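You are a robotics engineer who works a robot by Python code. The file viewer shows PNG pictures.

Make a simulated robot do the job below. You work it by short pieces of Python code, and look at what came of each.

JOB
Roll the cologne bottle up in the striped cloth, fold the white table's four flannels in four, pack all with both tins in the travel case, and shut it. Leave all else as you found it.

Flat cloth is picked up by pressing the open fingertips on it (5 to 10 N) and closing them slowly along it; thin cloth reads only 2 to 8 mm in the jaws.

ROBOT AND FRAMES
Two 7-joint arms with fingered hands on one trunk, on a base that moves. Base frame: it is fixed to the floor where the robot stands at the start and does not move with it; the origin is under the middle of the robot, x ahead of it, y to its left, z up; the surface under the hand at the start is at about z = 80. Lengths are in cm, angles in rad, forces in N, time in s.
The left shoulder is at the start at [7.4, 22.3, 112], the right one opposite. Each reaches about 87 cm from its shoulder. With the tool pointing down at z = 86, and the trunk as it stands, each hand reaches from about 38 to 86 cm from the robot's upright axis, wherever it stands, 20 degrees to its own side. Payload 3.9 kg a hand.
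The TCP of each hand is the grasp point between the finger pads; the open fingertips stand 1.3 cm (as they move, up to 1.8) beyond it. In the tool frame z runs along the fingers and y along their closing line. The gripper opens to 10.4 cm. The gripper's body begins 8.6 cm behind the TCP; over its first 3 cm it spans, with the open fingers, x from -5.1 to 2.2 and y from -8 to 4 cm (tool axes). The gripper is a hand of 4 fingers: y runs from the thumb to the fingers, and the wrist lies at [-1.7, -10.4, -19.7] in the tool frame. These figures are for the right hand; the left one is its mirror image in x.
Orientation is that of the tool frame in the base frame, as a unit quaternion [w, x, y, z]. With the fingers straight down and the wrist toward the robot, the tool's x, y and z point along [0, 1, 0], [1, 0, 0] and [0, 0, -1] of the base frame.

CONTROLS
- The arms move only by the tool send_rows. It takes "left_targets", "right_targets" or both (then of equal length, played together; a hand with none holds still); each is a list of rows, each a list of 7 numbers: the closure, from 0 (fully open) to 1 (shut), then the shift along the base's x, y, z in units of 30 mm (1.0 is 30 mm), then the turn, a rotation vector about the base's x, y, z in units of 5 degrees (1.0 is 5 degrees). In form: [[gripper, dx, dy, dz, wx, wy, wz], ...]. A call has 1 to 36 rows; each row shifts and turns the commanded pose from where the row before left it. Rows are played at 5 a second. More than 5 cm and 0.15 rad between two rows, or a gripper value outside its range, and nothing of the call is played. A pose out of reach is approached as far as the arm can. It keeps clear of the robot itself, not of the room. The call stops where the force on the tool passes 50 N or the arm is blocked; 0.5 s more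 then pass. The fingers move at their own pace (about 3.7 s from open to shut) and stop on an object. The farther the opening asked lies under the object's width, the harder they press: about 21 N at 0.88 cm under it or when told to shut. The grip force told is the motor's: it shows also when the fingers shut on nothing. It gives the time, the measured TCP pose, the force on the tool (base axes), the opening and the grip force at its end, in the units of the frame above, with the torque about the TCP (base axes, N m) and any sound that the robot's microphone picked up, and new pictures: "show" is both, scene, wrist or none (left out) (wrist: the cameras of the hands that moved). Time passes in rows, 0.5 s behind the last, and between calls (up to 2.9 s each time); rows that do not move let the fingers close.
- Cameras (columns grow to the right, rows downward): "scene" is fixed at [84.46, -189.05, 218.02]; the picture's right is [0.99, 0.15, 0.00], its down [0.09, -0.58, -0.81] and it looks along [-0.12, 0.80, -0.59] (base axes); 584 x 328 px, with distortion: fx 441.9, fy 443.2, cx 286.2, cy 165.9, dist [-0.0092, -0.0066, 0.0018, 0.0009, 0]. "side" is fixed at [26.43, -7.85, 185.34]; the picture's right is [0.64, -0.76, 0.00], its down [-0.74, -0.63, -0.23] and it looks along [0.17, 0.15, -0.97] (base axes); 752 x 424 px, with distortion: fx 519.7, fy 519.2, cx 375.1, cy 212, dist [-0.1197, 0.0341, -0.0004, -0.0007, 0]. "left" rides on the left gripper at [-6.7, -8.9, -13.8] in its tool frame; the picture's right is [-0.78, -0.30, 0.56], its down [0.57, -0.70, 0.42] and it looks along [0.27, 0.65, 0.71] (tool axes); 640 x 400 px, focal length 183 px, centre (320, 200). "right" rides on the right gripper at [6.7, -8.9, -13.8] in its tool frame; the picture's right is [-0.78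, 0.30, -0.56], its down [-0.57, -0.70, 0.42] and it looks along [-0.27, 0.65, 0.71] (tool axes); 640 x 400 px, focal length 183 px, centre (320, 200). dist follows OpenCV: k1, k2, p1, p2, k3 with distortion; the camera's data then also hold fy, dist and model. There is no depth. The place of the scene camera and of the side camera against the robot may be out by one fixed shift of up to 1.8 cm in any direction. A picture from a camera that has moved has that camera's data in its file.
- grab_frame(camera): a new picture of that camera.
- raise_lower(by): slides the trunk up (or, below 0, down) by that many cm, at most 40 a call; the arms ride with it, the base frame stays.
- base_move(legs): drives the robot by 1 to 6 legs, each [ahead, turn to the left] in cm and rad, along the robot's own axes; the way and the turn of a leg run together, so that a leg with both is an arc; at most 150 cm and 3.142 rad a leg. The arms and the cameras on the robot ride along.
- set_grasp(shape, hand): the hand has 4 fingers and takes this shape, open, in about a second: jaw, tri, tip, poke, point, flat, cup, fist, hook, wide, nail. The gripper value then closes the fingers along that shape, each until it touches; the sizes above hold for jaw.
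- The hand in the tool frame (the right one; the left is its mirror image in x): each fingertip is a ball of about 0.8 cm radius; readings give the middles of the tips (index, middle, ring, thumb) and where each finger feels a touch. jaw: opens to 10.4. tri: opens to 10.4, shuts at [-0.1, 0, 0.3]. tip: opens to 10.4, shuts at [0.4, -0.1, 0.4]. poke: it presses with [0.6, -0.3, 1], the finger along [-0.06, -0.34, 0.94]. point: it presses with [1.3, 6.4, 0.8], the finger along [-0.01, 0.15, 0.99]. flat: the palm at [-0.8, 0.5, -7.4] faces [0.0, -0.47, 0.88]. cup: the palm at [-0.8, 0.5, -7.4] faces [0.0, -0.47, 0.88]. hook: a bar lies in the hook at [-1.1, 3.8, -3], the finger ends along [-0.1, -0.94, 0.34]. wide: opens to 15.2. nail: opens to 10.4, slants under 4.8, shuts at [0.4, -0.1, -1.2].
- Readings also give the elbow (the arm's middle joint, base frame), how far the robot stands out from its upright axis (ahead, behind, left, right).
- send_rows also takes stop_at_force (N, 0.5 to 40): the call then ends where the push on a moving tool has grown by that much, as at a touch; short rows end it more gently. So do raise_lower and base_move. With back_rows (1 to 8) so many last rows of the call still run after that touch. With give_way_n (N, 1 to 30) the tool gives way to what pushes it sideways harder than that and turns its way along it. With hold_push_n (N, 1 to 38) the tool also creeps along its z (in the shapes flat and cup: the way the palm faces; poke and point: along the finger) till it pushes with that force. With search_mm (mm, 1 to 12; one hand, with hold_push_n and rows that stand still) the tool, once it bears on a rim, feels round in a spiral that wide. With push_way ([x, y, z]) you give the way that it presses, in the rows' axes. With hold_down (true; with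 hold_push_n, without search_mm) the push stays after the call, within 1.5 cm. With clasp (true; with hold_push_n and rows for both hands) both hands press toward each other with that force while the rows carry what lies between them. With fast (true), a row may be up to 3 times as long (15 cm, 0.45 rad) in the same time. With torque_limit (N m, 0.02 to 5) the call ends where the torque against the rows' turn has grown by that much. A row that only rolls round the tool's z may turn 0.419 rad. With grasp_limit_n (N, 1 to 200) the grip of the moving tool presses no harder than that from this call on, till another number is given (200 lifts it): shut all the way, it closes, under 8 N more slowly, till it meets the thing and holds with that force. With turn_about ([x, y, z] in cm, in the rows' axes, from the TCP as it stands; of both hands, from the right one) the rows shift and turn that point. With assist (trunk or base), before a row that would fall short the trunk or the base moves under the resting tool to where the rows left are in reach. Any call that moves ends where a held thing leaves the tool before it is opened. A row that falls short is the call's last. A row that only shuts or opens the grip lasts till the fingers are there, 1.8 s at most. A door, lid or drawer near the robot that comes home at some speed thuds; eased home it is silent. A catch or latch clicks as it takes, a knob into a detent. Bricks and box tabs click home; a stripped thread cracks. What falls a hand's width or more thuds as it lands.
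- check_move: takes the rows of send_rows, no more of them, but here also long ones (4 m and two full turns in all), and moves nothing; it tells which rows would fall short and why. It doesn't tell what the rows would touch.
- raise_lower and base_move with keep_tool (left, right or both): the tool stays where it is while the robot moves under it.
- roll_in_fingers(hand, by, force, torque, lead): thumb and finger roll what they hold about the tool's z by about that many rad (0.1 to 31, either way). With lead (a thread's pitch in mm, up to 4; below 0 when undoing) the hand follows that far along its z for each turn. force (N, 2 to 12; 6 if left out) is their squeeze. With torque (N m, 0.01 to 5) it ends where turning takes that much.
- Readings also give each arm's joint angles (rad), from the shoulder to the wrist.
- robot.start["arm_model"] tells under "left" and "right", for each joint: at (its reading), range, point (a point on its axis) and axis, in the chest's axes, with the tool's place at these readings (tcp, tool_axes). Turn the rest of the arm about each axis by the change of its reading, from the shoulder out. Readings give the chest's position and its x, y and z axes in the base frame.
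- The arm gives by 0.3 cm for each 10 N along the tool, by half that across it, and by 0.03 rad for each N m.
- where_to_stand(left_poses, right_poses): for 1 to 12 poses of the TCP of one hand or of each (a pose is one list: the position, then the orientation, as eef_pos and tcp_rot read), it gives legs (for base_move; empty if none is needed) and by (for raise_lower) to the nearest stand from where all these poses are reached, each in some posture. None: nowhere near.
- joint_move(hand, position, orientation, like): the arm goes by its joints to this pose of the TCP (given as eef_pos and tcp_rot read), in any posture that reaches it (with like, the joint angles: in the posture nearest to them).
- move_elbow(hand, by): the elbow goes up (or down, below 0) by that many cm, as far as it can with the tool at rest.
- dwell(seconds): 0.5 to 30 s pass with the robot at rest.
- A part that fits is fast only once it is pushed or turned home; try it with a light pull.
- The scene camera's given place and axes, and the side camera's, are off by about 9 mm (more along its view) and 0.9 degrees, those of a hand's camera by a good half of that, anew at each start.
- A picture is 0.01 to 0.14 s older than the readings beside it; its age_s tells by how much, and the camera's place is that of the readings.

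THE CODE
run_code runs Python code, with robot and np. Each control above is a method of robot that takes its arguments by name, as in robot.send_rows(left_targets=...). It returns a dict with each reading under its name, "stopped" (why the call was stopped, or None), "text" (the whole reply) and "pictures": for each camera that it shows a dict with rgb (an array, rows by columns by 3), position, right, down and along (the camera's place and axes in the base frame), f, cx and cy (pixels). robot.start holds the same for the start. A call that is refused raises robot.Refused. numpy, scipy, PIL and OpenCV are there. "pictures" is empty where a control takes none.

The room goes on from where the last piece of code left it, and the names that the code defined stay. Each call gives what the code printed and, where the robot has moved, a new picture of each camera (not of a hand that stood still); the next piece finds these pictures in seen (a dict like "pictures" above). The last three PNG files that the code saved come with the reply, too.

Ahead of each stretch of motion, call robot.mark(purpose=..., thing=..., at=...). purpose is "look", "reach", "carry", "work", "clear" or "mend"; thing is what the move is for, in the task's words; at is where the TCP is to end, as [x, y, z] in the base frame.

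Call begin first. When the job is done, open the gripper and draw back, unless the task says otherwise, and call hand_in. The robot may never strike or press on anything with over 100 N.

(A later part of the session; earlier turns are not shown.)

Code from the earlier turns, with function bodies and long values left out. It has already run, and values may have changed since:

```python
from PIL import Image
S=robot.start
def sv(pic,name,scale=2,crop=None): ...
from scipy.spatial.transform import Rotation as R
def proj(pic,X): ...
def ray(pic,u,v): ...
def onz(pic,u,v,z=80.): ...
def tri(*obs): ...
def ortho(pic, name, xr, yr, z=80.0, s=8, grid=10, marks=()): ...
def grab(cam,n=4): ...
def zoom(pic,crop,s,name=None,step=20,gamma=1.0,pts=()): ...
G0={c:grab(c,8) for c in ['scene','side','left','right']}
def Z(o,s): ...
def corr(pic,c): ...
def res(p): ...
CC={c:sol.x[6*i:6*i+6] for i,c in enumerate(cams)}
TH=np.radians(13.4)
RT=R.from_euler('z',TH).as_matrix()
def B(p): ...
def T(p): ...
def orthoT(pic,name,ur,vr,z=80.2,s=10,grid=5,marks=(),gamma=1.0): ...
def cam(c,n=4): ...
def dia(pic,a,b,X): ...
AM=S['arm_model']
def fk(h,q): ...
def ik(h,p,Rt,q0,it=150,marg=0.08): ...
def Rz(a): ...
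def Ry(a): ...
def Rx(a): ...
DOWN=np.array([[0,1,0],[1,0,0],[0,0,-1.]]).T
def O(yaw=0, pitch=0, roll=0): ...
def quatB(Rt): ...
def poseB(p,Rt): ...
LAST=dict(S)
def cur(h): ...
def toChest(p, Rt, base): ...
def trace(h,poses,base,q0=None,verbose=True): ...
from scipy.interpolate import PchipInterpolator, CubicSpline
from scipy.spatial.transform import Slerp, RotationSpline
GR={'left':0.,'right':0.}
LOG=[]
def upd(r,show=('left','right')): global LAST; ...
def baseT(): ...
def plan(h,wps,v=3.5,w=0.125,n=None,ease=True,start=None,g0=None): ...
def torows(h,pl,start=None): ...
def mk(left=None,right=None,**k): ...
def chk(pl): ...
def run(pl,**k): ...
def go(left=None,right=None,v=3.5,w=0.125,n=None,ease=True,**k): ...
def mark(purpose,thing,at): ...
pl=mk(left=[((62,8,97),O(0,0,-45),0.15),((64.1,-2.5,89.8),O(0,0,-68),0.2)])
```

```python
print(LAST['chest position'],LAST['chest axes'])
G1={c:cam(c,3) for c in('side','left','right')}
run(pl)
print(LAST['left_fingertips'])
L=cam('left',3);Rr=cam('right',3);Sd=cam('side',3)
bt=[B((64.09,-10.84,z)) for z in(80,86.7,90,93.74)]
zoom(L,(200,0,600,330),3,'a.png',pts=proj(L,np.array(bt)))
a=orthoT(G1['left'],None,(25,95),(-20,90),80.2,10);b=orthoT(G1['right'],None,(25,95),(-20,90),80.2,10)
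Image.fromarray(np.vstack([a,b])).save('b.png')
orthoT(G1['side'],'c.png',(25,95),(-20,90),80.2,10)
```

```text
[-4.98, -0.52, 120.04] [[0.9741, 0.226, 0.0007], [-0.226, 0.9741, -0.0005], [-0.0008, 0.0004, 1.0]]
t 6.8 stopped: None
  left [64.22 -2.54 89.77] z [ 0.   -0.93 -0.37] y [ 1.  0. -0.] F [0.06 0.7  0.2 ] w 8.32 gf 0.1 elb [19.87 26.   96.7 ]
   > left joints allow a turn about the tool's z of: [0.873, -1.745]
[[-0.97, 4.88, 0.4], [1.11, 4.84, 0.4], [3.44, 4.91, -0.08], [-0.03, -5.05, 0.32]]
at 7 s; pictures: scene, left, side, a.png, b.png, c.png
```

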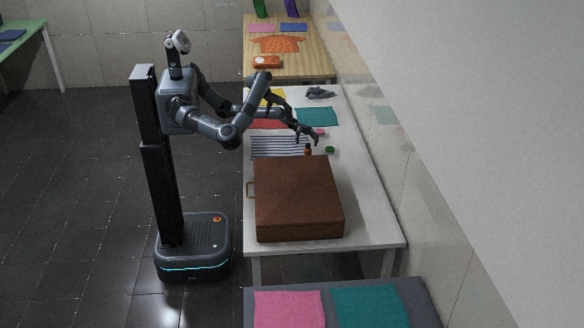

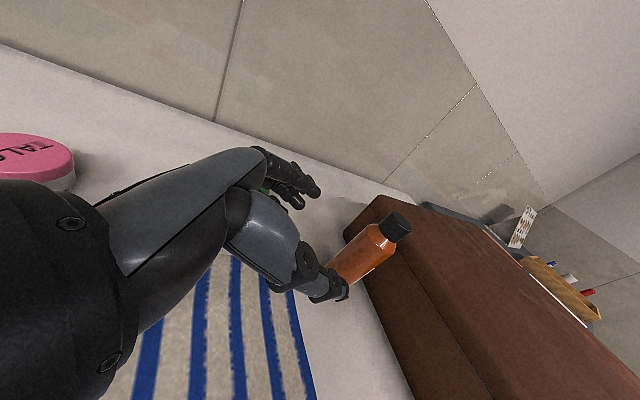

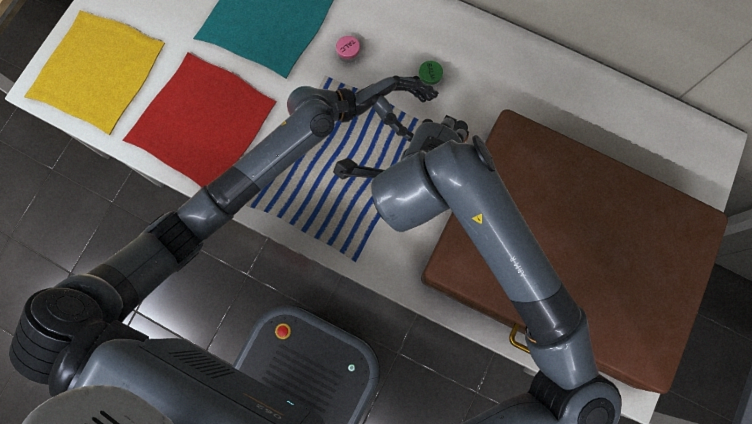

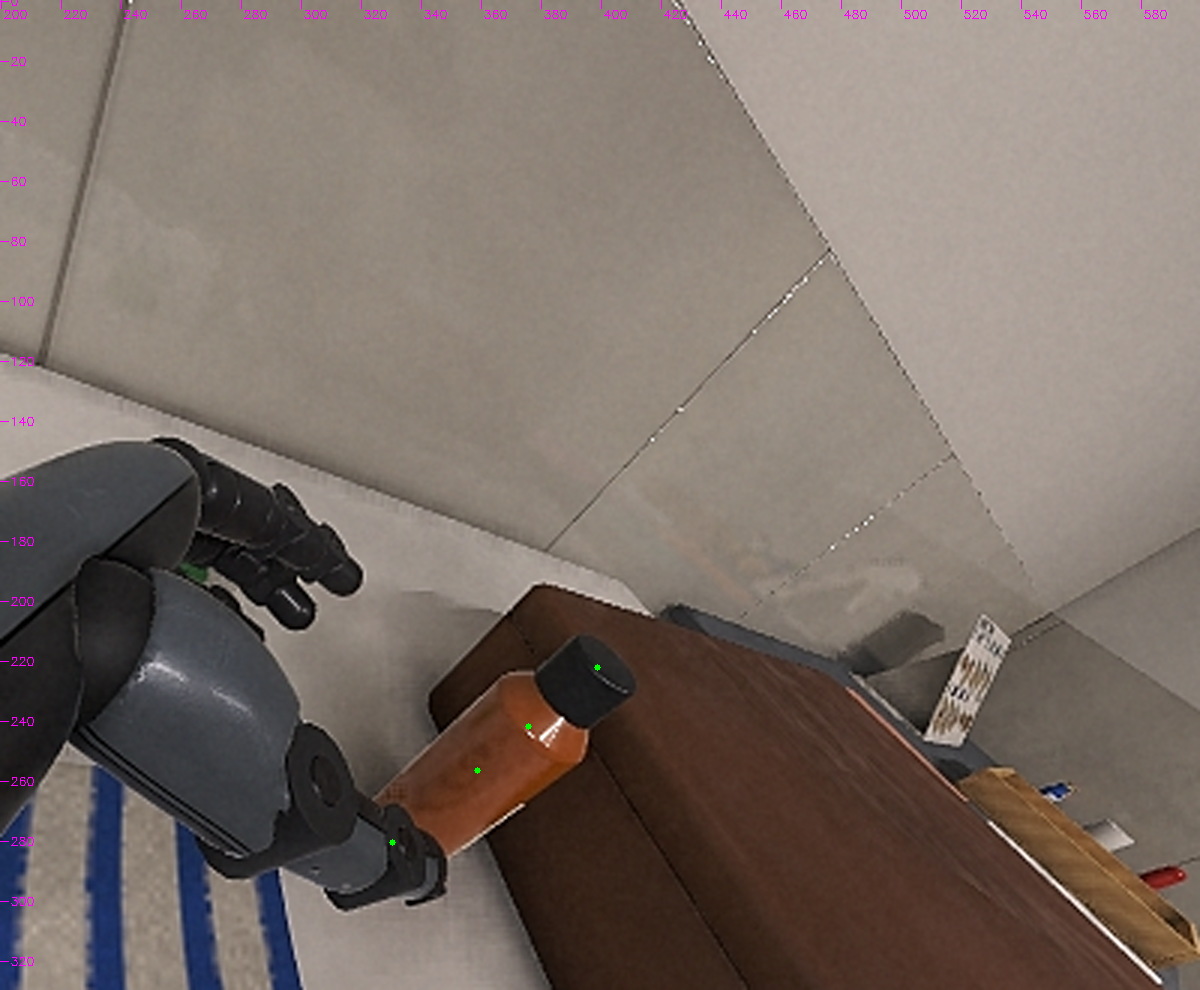

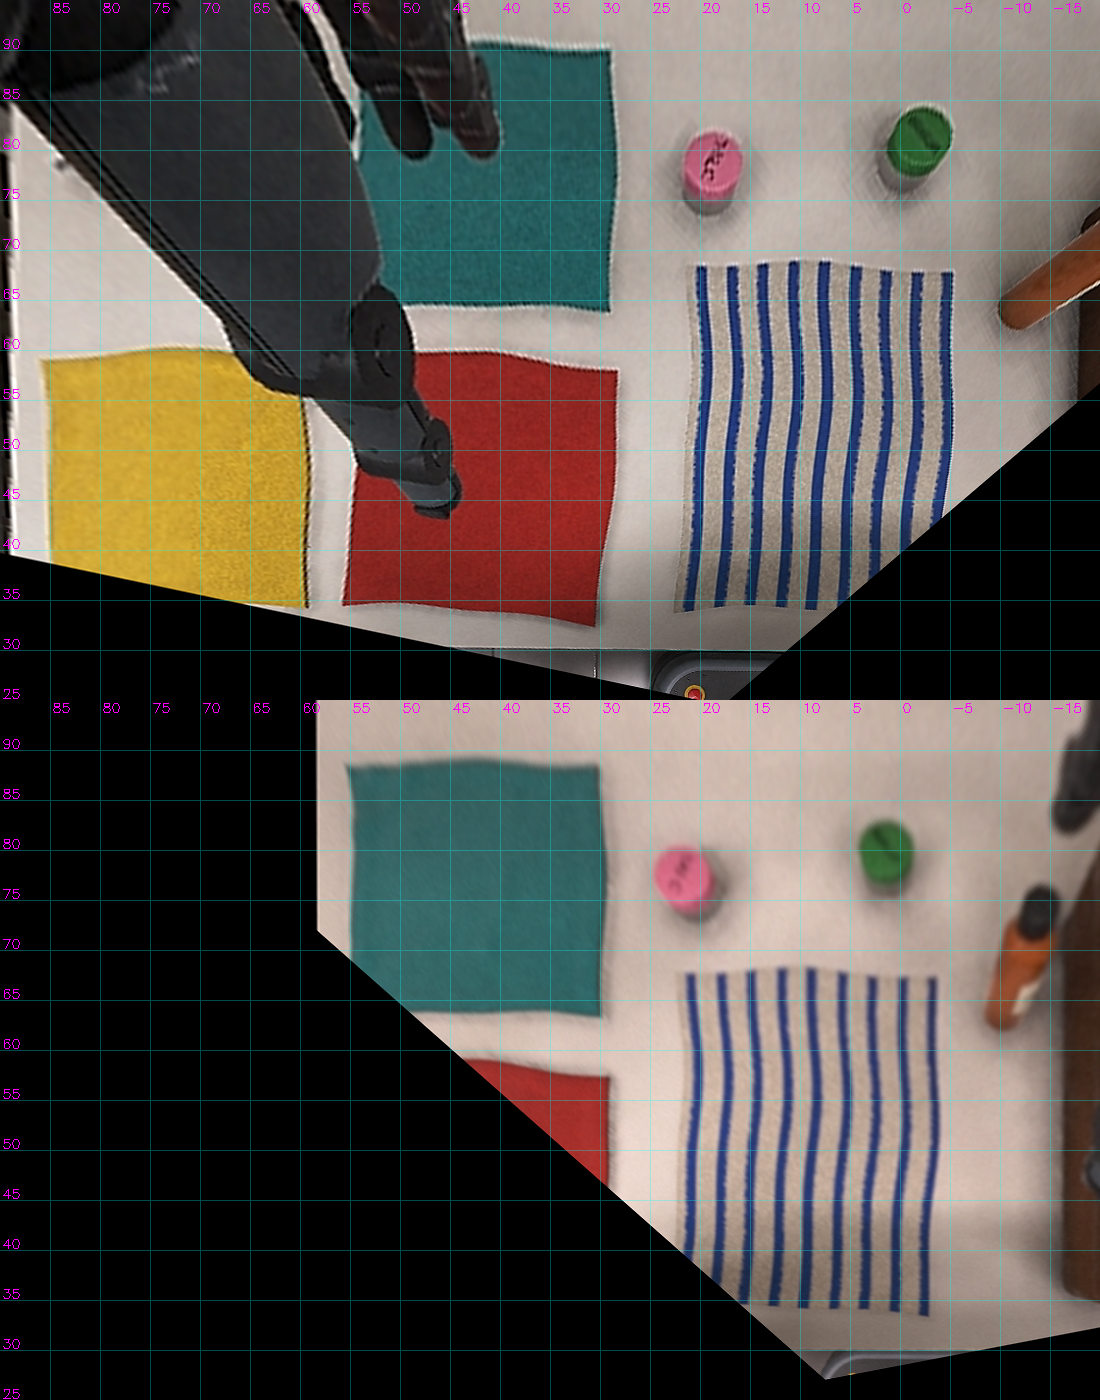

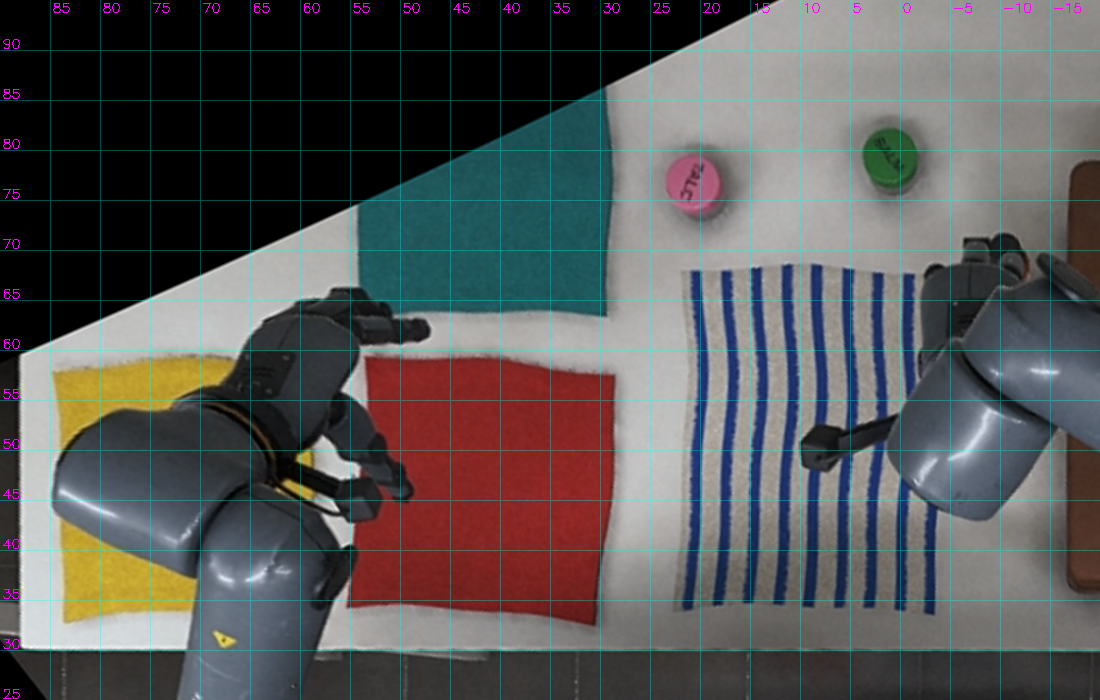

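```python
def axesM(p):return np.array([p['right'],p['down'],p['along']])
HC={h:np.r_[axesM(G0[h])@CC[h][:3],axesM(G0[h])@CC[h][3:]] for h in('left','right')}
def fix(p,c):
    if c in('scene','side'):return corr(p,CC[c])
    M=axesM(p);return corr(p,np.r_[M.T@HC[c][:3],M.T@HC[c][3:]])
def cam(c,n=3):return fix(grab(c,n),c)
def hold(h,g,n):
    p,Rt=cur(h);g0=GR[h]
    return [(p,Rt,g0+(g-g0)*(i+1)/n) for i in range(n)]
Rp=O(0,0,-68)
pl=mk(left=[((64.05,-10.45,86.7),Rp,0.35)],v=2.2)
p,Rt,_=pl['left'][-1]
pl['left']+=[(p,Rt,g) for g in(0.45,0.55,0.65,0.8,0.8,0.8)]
run(pl,grasp_limit_n=16)
print(LOG[-1])
```

```text
t 10.9 stopped: None
  left [ 64.03 -10.37  86.74] z [-0.01 -0.93 -0.38] y [ 1. -0. -0.] F [1.01 0.79 1.  ] w 3.78 gf 16.1 elb [22.89 24.44 98.91]
   > left_mean force: [-0.13, 0.64, 0.6]
   > left_touch: [[-0.87, 2.32, 0.45], [1.11, 2.22, 0.49], [3.01, 1.84, 0.4], [-0.06, -1.98, 0.38]]
   > right_mean force: [-0.14, -0.1, 0.2]
   > left joints allow a turn about the tool's z of: [0.0, -1.571]
time_s: 10.9
left_eef_pos: [64.69, 4.75, 86.74]
left_tcp_rot: [0.436, 0.515, 0.651, -0.348]
left_contact_force: [0.8, 1.0, 1.0]
left_mean force: [-0.13, 0.64, 0.6]
left_torque: [0.04, 0.04, -0.04]
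left_grip_width: 3.78
left_grasp_force: 16.1
left_shape: jaw
left_fingertips: [[-0.89, 2.74, 0.42], [1.15, 2.8, 0.34], [3.1, 2.23, 0.05], [-0.01, -2.62, 0.35]]
left_touch: [[-0.87, 2.32, 0.45], [1.11, 2.22, 0.49], [3.01, 1.84, 0.4], [-0.06, -1.98, 0.38]]
left_joint angles: [0.66, 0.204, -0.654, 1.164, 1.166, -0.372, 0.693]
left_elbow: [16.6, 29.08, 98.91]
right_eef_pos: [49.28, 2.81, 109.79]
right_tcp_rot: [0.002, 0.623, 0.782, -0.001]
right_contact_force: [-0.2, -0.1, 0.2]
right_mean force: [-0.14, -0.1, 0.2]
right_torque: [0.01, -0.01, 0.0]
right_grip_width: 10.37
right_grasp_force: 0.0
right_shape: jaw
right_fingertips: [[1.23, 5.93, 0.33], [-1.09, 5.96, 0.36], [-3.56, 5.95, 0.06], [-0.06, -6.03, 0.04]]
right_joint angles: [1.107, 0.986, -0.63, 1.944, -2.14, 1.674, -2.178]
right_elbow: [34.51, -33.09, 118.2]
left joints allow a turn about the tool's z of: [0.0, -1.571]
trunk travel left (down, up): [-65.3, 28.7]
robot x, y, heading: [-5.27, -0.75, 0.228]
stands out: [76.0, 24.0, 32.0, 48.0]
chest position: [-4.86, -0.56, 120.06]
chest axes: [[0.9739, 0.2271, -0.0002], [-0.2271, 0.9739, -0.0001], [0.0002, 0.0001, 1.0]]
at 11 s; pictures: scene, left, side
```

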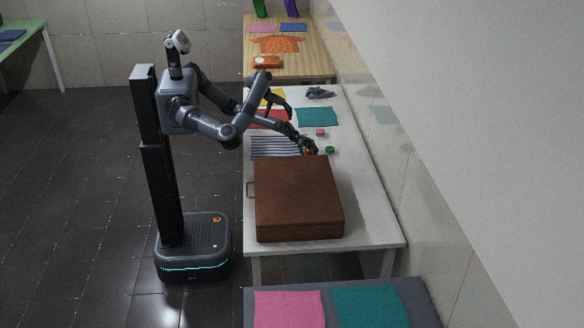

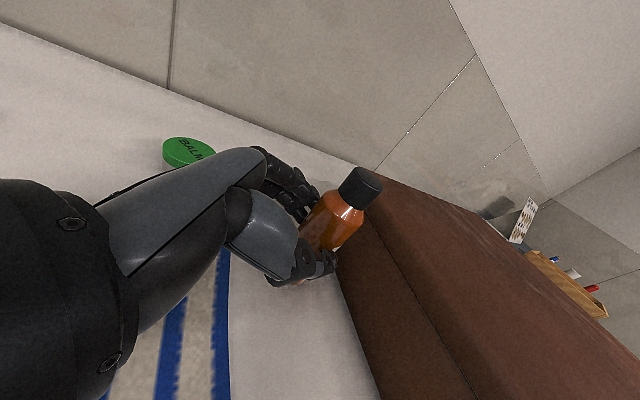

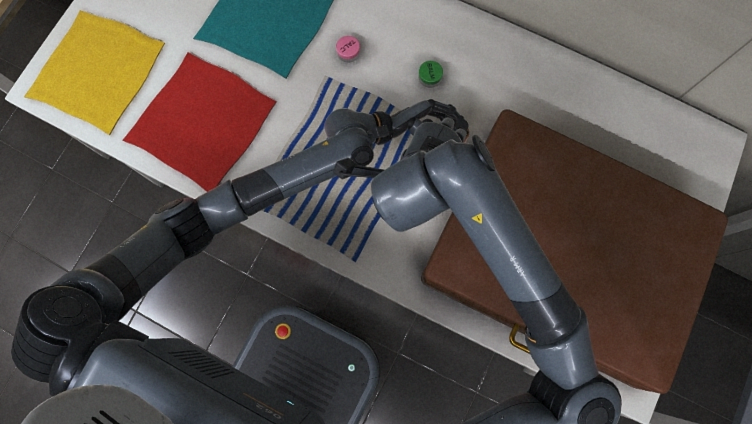

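```python
pl=mk(left=[((63,-7.5,90.5),O(0,0,-62),None),((54,4,91),O(0,0,-15),None),((46.4,9.3,85),O(0,0,22),None)],v=3,w=0.13)
r=chk(pl)
if 'every row' in r['text']:
    mark('carry','cologne bottle',(46.4,9.3,82.7))
    run(pl)
    print(LAST['left_fingertips'],LAST.get('left_touch'))
    L=cam('left');Rr=cam('right');Sd=cam('side');Sc=cam('scene')
    p,Rt=cur('left');ax=[B(p+[0,d,-0.45]) for d in(6.7,0,-3.3,-7)]
    zoom(L,(200,50,600,400),3,'a.png',pts=proj(L,np.array(ax)))
    zoom(Rr,(0,100,400,400),3,'b.png',pts=proj(Rr,np.array(ax)))
```

```text
16 rows: every row is in reach
left fingertips at the last pose, as now bent (base frame): [[45.9, 19.7, 84.3], [45.5, 21.5, 85.1], [44.5, 23.0, 86.2], [40.4, 19.2, 84.7]]
t 14.5 stopped: None
  left [46.36  9.3  85.  ] z [ 0.    0.37 -0.93] y [ 1.   -0.01  0.  ] F [-0.17  0.14 -2.1 ] w 3.68 gf 16.3 elb [ 20.74  34.84 100.5 ]
   > left_touch: [[-0.92, 2.15, 0.35], [1.02, 2.23, 0.68], [2.83, 1.58, 0.44], [-0.16, -2.11, 0.46]]
   > left joints allow a turn about the tool's z of: [4.363, -0.524]
[[-0.88, 2.65, 0.37], [1.1, 2.76, 0.36], [3.13, 2.08, 0.04], [0.03, -2.61, 0.29]] [[-0.92, 2.15, 0.35], [1.02, 2.23, 0.68], [2.83, 1.58, 0.44], [-0.16, -2.11, 0.46]]
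at 15 s; pictures: scene, left, side, a.png, b.png
```

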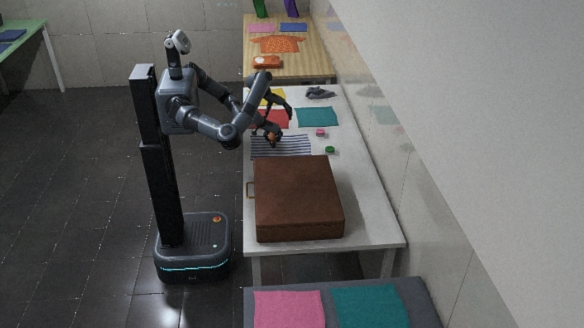

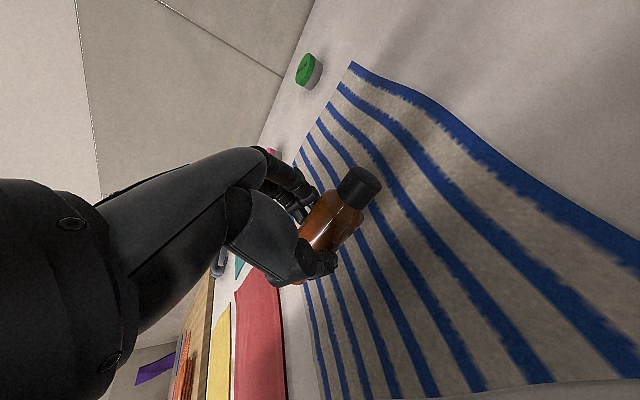

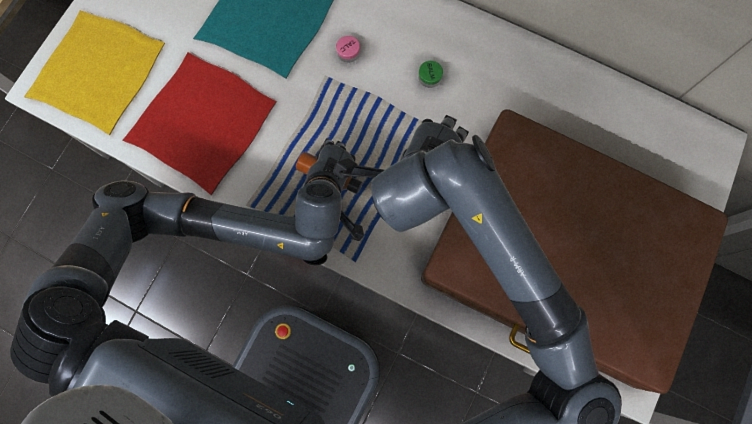

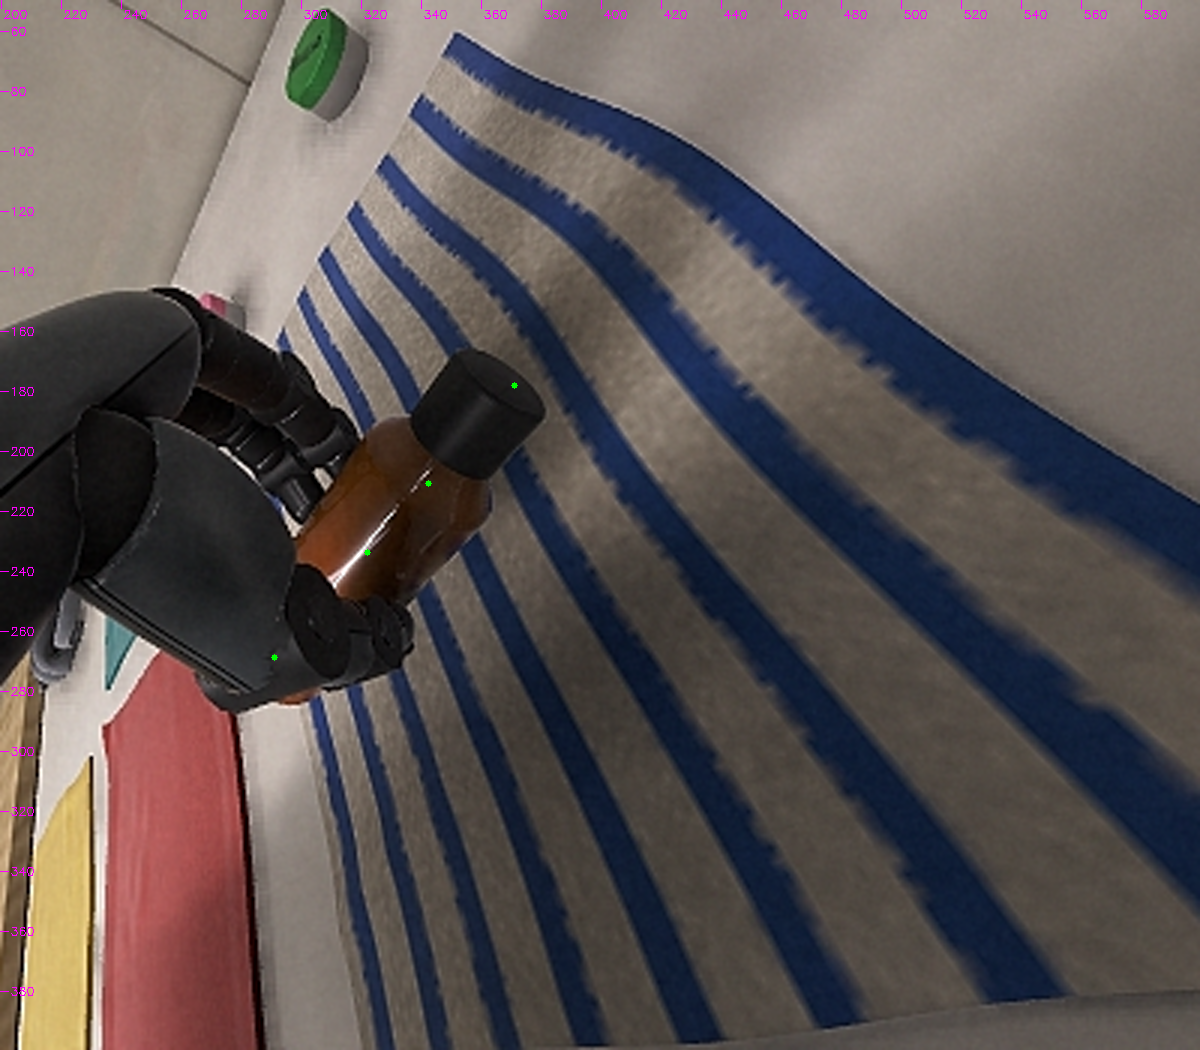

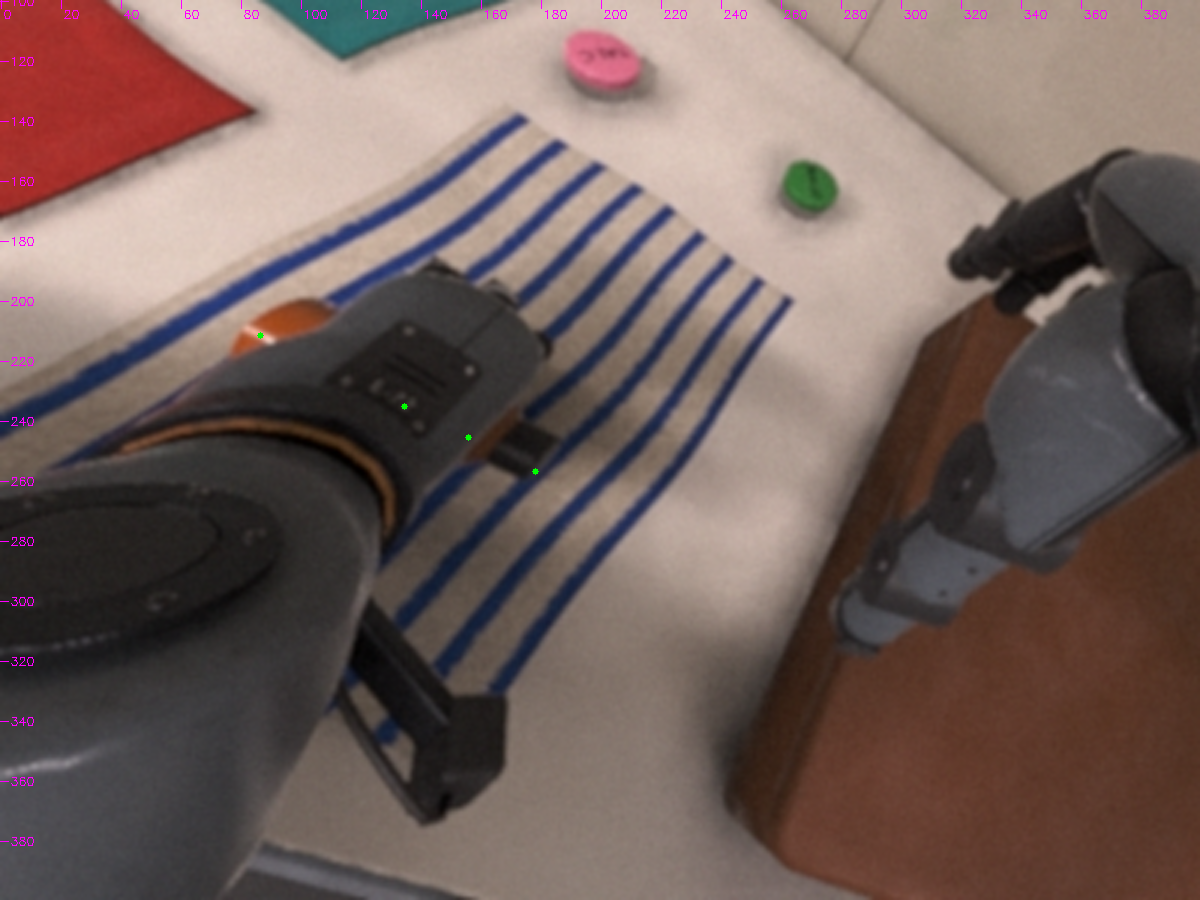

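```python
la=Z((200,50),3);ra=Z((0,100),3)
X,e=tri((L,*la(503,384)),(Rr,*ra(543,457)));print(T(X),e)
a=orthoT(Sd,None,(35,60),(-5,25),84.55,30,grid=2);b=orthoT(Rr,None,(35,60),(-5,25),84.55,30,grid=2)
Image.fromarray(np.hstack([a,b])).save('a.png')
# axis from the outline in the left picture
pa=[la(300,535),la(372,432)];pb=[la(412,598),la(488,520)]
def pn(pic,a,b):
    n=np.cross(ray(pic,*a),ray(pic,*b));return T(n/np.linalg.norm(n))
n1,n2=pn(L,*pa),pn(L,*pb);print(n1,n2,np.cross(n1,n2)/np.linalg.norm(np.cross(n1,n2)))
nm=(n1+n2)/np.linalg.norm(n1+n2);print('mid plane',nm,'yaw if level',np.degrees(np.arctan(-nm[1]/nm[0])))
```

```text
[47.19  2.63 84.  ] [0.1, 0.1]
[-0.64 -0.03 -0.77] [-0.83 -0.02 -0.55] [ 0.    1.   -0.04]
mid plane [-0.74 -0.02 -0.67] yaw if level -1.9087607692609678
at 15 s; pictures: a.png
```

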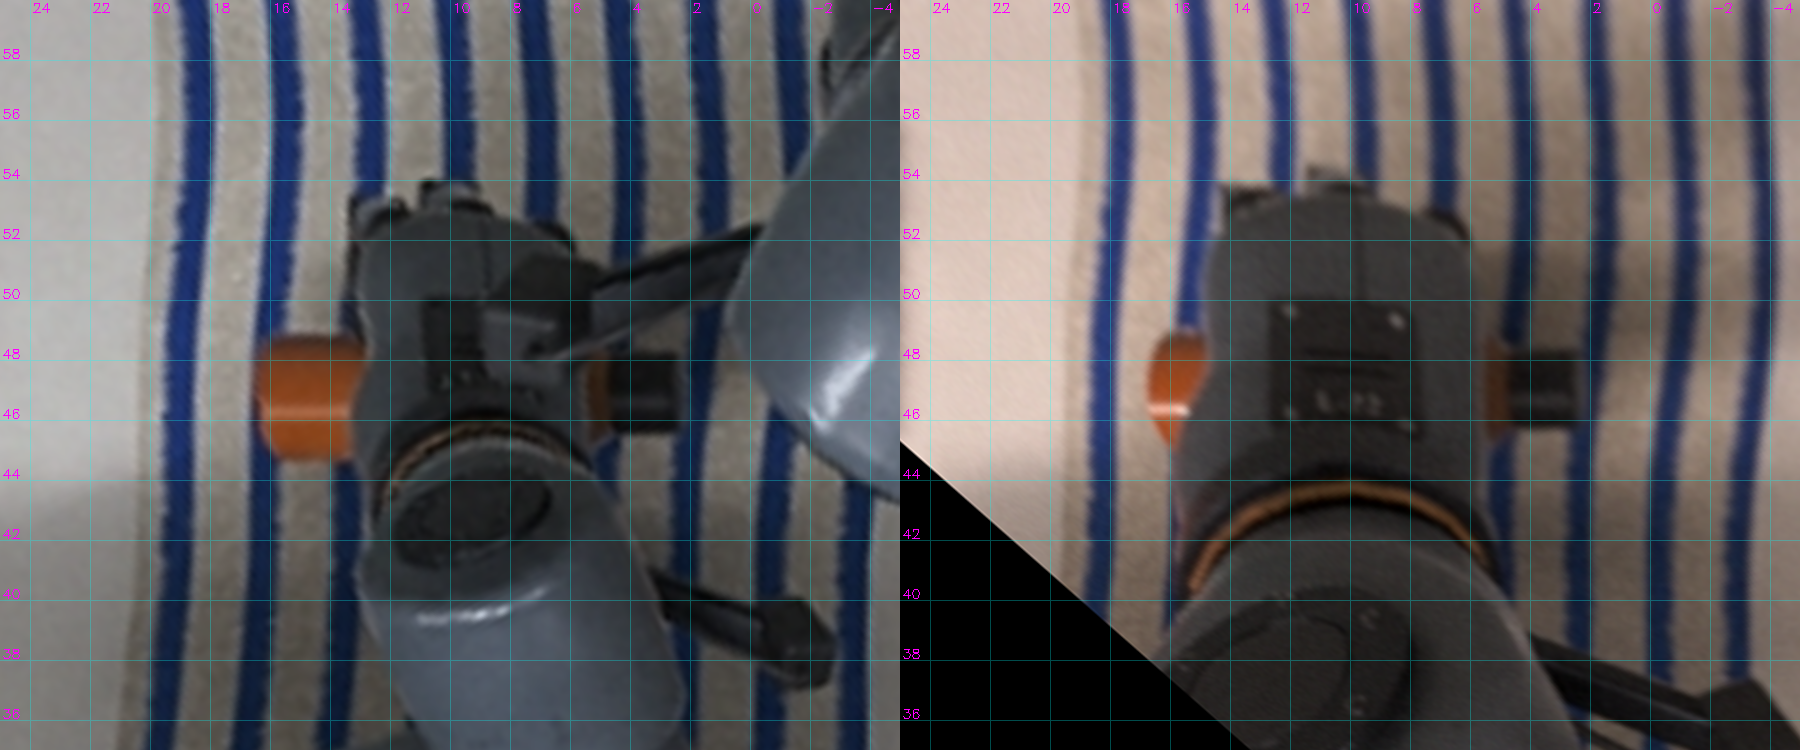

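```python
go(left=[((45.9,8.9,82.4),O(-1,0,22),None)],v=0.6,ease=False,stop_at_force=3.5)
print(LAST['left_fingertips'],LAST['left_torque'])
```

```text
t 16.3 stopped: stopped in row 5 (left hand): the force on the tool changed by as much as was asked; the commanded pose now lies on the row's line, as far along as the tool got
  left [46.03  8.85 82.75] z [ 0.01  0.37 -0.93] y [ 1.   -0.02  0.  ] F [-0.21 -0.46 -0.3 ] w 3.68 gf 15.9 elb [20.22 34.44 99.81]
   > left_touch: [[-0.96, 2.17, 0.32], [1.12, 2.17, 0.43], [3.05, 1.69, 0.34], [-0.07, -2.15, 0.33]]
   > left joints allow a turn about the tool's z of: [4.363, -1.047]
   > stopped in row 5 (left hand): the force on the tool changed by as much as was asked; the commanded pose now lies on the row's line, as far along as the tool got
[[-0.88, 2.65, 0.37], [1.1, 2.76, 0.36], [3.13, 2.08, 0.04], [0.03, -2.61, 0.29]] [0.1, 0.0, -0.01]
at 16 s; pictures: scene, left, side
```

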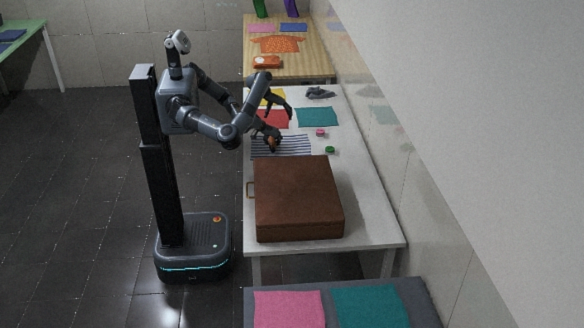

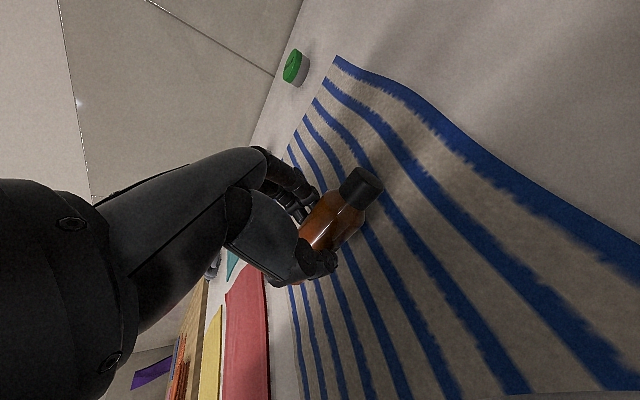

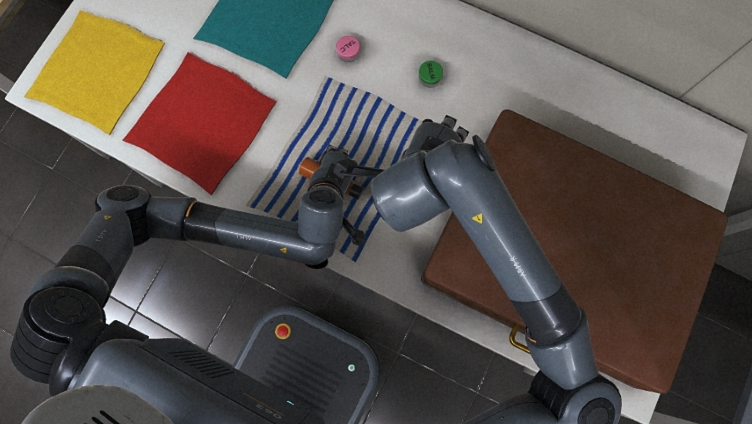

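```python
mark('clear','cologne bottle',(45.9,8,88))
p,Rt=cur('left');GR['left']=0.66
pl={'left':[(p,Rt,g) for g in(0.62,0.57,0.52,0.47)]}
pl['left']+=plan('left',[(p+[0,-0.8,5.5],Rt,0.47)],v=2.2,g0=0.47,ease=False)
run(pl)
pl=mk(left=[((41.5,15,88.5),O(-4,0,8),0.55),((37.3,19.5,83.3),O(-6),0.654)],right=[((40,-4,93),O(4),0.45),((37.2,-0.5,83.3),O(6),0.654)])
r=chk(pl)
if 'every row' in r['text']:
    mark('reach','striped cloth',(37.3,19.5,81.4))
    run(pl)
def tips(h):
    p,Rt=cur(h);return p+np.array(LAST[h+'_fingertips'])@Rt.T
def views(ur,vr,z=80.2,s=20,cams=('left','right','side'),name='a.png',grid=2,marks=(),gamma=0.8):
    global V
    V={c:cam(c) for c in cams}
    ims=[orthoT(V[c],None,ur,vr,z,s,grid,marks,gamma) for c in cams]
    Image.fromarray(np.hstack(ims) if ims[0].shape[1]*len(ims)<2100 and ims[0].shape[1]<1.3*ims[0].shape[0] else np.vstack(ims)).save(name)
print(tips('left'),tips('right'))
views((28,52),(-10,28),marks=list(tips('left'))+list(tips('right')))
```

```text
t 19.2 stopped: None
  left [46.02  8.04 88.24] z [ 0.01  0.37 -0.93] y [ 1.   -0.02  0.  ] F [-0.29  0.07 -0.1 ] w 5.44 gf 0.2 elb [ 21.6   33.7  100.61]
   > left joints allow a turn about the tool's z of: [2.967, -0.349]
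14 rows: every row is in reach
left fingertips at the last pose, as now bent (base frame): [[35.3, 27.1, 82.9], [35.0, 29.1, 82.9], [34.9, 31.3, 83.3], [28.1, 27.2, 83.0]]
right fingertips at the last pose, as now bent (base frame): [[41.5, 11.2, 83.0], [42.3, 9.1, 82.9], [43.1, 6.8, 83.3], [30.6, 6.2, 83.2]]
t 22.4 stopped: None
  left [37.26 19.5  83.29] z [-0.  0. -1.] y [ 0.99 -0.11 -0.  ] F [0.07 0.29 0.1 ] w 3.65 gf 0.1 elb [  3.72  47.92 105.51]
  right [37.19 -0.44 83.35] z [-0.  0. -1.] y [ 0.99  0.1  -0.  ] F [0.  0.  0.1] w 3.65 gf 0.1 elb [ 22.85 -37.4  105.92]
   > left joints allow a turn about the tool's z of: [4.363, -0.873]
   > right joints allow a turn about the tool's z of: [5.76, -0.873]
[[39.73 18.34 82.89]
 [40.02 20.24 82.88]
 [40.17 22.38 83.25]
 [34.56 19.75 82.96]] [[39.61  0.78 82.88]
 [39.86 -1.31 82.99]
 [40.13 -3.29 83.32]
 [34.52 -0.71 83.07]]
at 22 s; pictures: scene, right, left, side, a.png
```

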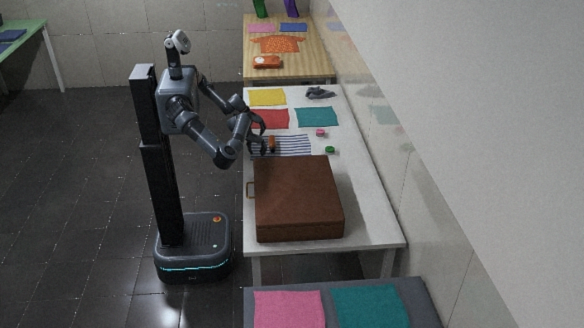

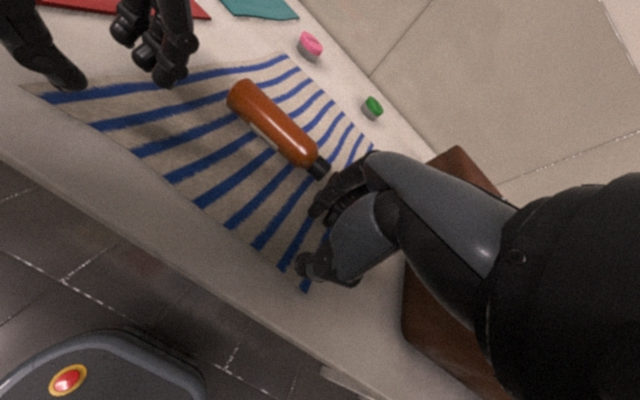

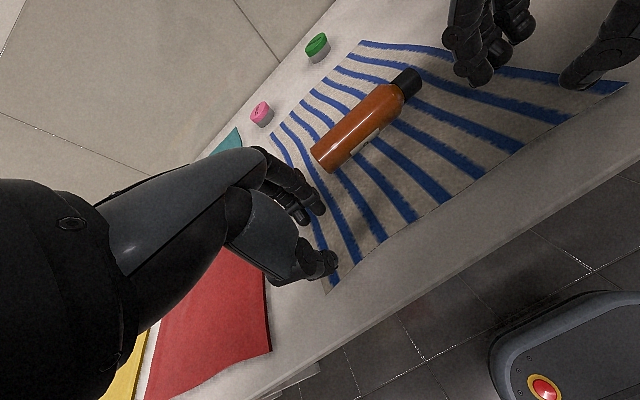

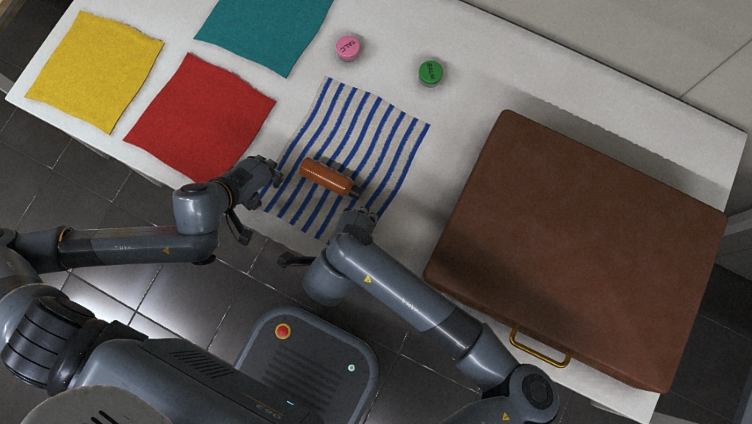

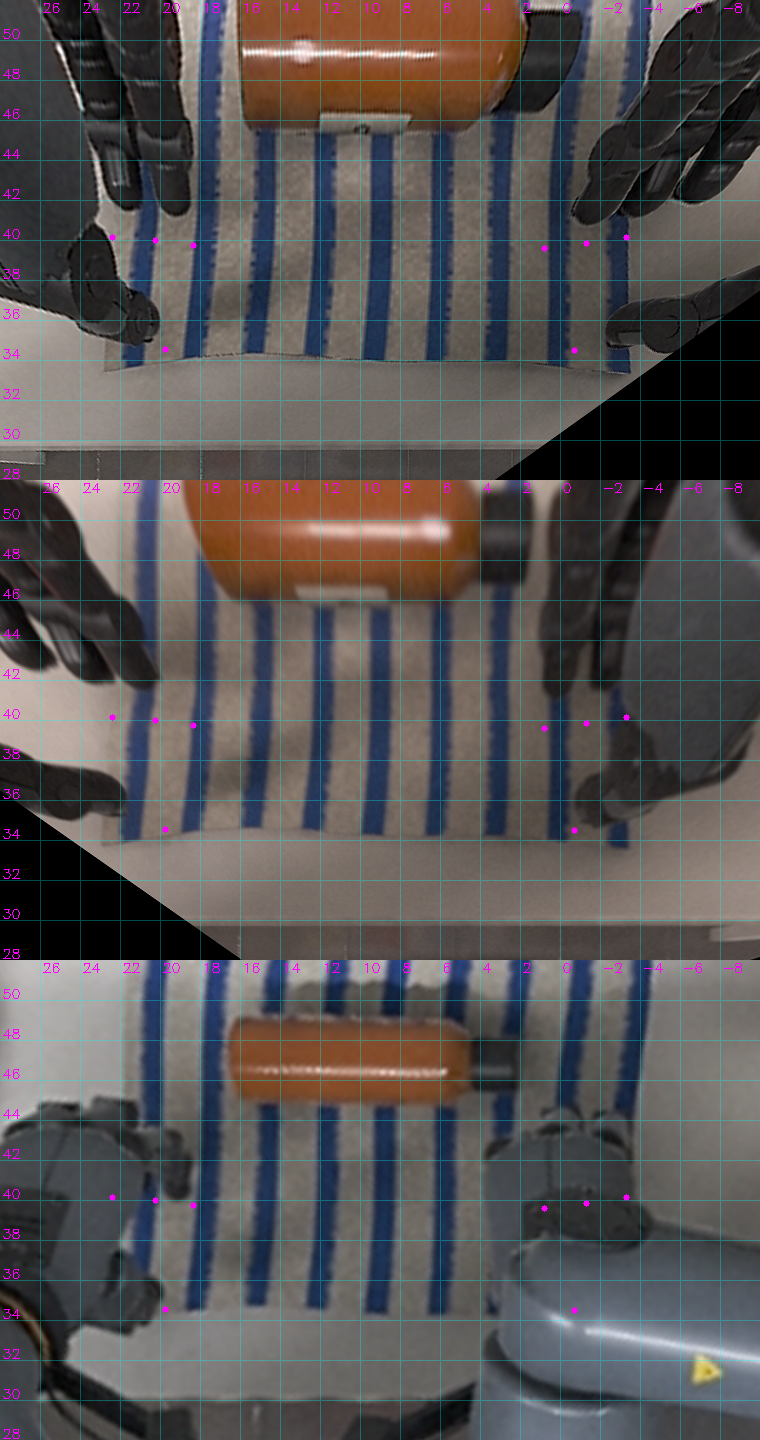

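```python
def press(hs,dz,F=7,n=5,shift=None):
    pl={}
    for h in hs:
        p,Rt=cur(h);s=np.zeros(3) if shift is None else np.array(shift[h]);k=max(1,int(np.ceil(abs(dz)/1.0)))
        pl[h]=[(p+(s+[0,0,-dz])*(i+1)/k,Rt,GR[h]) for i in range(k)]
        pl[h]+=[pl[h][-1]]*n
    return run(pl,hold_push_n=F,grasp_limit_n=200)
press(('left','right'),1.5,shift={'left':(0.1,0,0),'right':(0.1,0,0)})
print(tips('left'),tips('right'))
```

```text
t 24.0 stopped: None
  left [37.38 19.48 81.24] z [-0.  0. -1.] y [ 0.99 -0.11 -0.  ] F [-0.58 -0.27  6.3 ] w 3.65 gf 0.0 elb [  3.48  47.38 104.51]
  right [37.28 -0.42 81.25] z [ 0.  0. -1.] y [0.99 0.1  0.  ] F [ 0.27 -0.58  7.2 ] w 3.62 gf 0.0 elb [ 22.61 -37.16 105.31]
   > left_mean force: [-0.52, 0.56, 6.62]
   > right_mean force: [0.28, -0.48, 6.66]
   > left joints allow a turn about the tool's z of: [4.363, -0.873]
   > right joints allow a turn about the tool's z of: [5.76, -1.047]
[[39.85 18.32 80.84]
 [40.13 20.22 80.83]
 [40.28 22.36 81.2 ]
 [34.68 19.74 80.91]] [[39.76  0.75 80.82]
 [39.95 -1.29 80.89]
 [40.22 -3.27 81.22]
 [34.61 -0.69 80.96]]
at 24 s; pictures: scene, right, left, side
```

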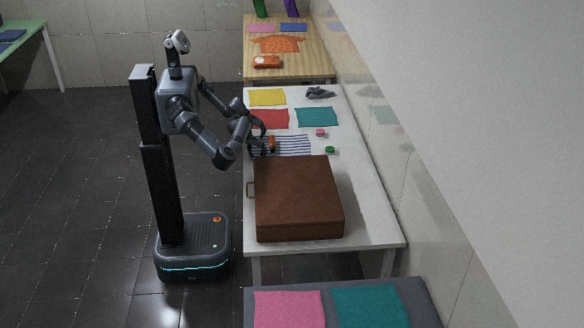

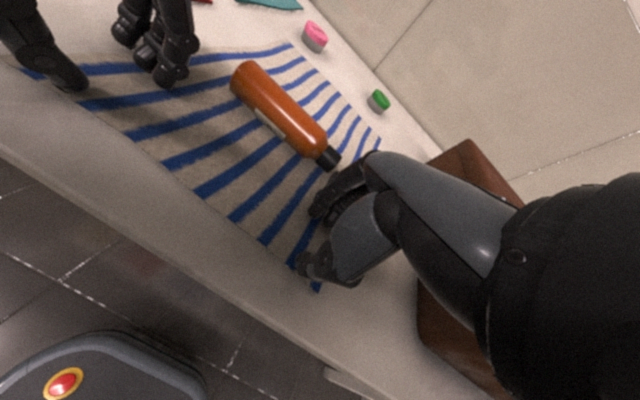

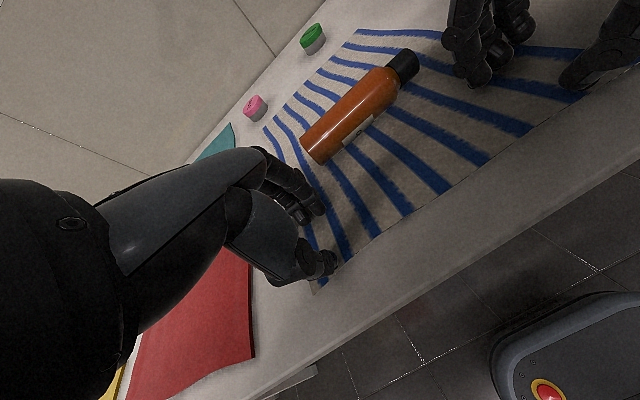

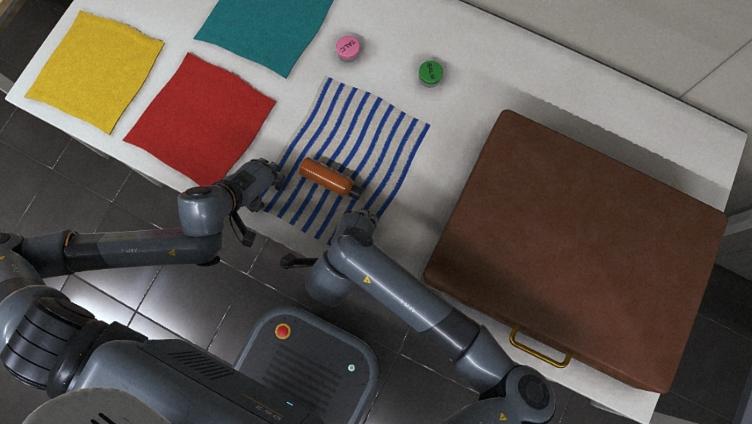

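```python
def shut(hs,F=7,step=0.04,tail=3,shift=None,**k):
    n=int(np.ceil(max(1-GR[h] for h in hs)/step))
    pl={}
    for h in hs:
        p,Rt=cur(h);s=np.zeros(3) if shift is None else np.array(shift[h])
        pl[h]=[(p+s*(i+1)/n,Rt,GR[h]+(1-GR[h])*(i+1)/n) for i in range(n)];pl[h]+=[pl[h][-1]]*tail
    return run(pl,hold_push_n=F,**k) if F else run(pl,**k)
def wrists(name='a.png',s=2.4,gamma=0.75):
    global V
    V={c:cam(c) for c in('left','right')}
    Image.fromarray(np.vstack([zoom(V['left'],(0,0,640,400),s,None,40,gamma),zoom(V['right'],(0,0,640,400),s,None,40,gamma)])).save(name)
mark('work','striped cloth',(37.3,19.5,81.3))
shut(('left','right'))
print(LAST['left_fingertips'],LAST['right_fingertips'])
wrists()
```

```text
t 28.3 stopped: None
  left [37.44 19.42 81.16] z [ 0. -0. -1.] y [ 0.99 -0.11  0.  ] F [ 0.83 -0.82  7.3 ] w 0.48 gf 20.6 elb [  3.37  47.32 104.4 ]
  right [37.32 -0.4  81.13] z [ 0.01  0.01 -1.  ] y [0.99 0.1  0.01] F [0.83 1.76 8.2 ] w 0.35 gf 20.8 elb [ 22.49 -37.24 105.3 ]
   > left_mean force: [1.07, -0.71, 6.81]
   > right_mean force: [0.57, 1.65, 6.72]
   > left joints allow a turn about the tool's z of: [4.363, -0.873]
   > right joints allow a turn about the tool's z of: [5.76, -1.047]
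[[-0.78, 0.93, 0.33], [1.04, 0.81, 0.25], [3.05, 0.5, -0.03], [0.12, -0.26, 0.01]] [[0.7, 0.84, 0.35], [-1.08, 0.71, 0.21], [-2.98, 0.55, 0.01], [-0.13, 0.29, -0.08]]
at 28 s; pictures: scene, right, left, side, a.png
```

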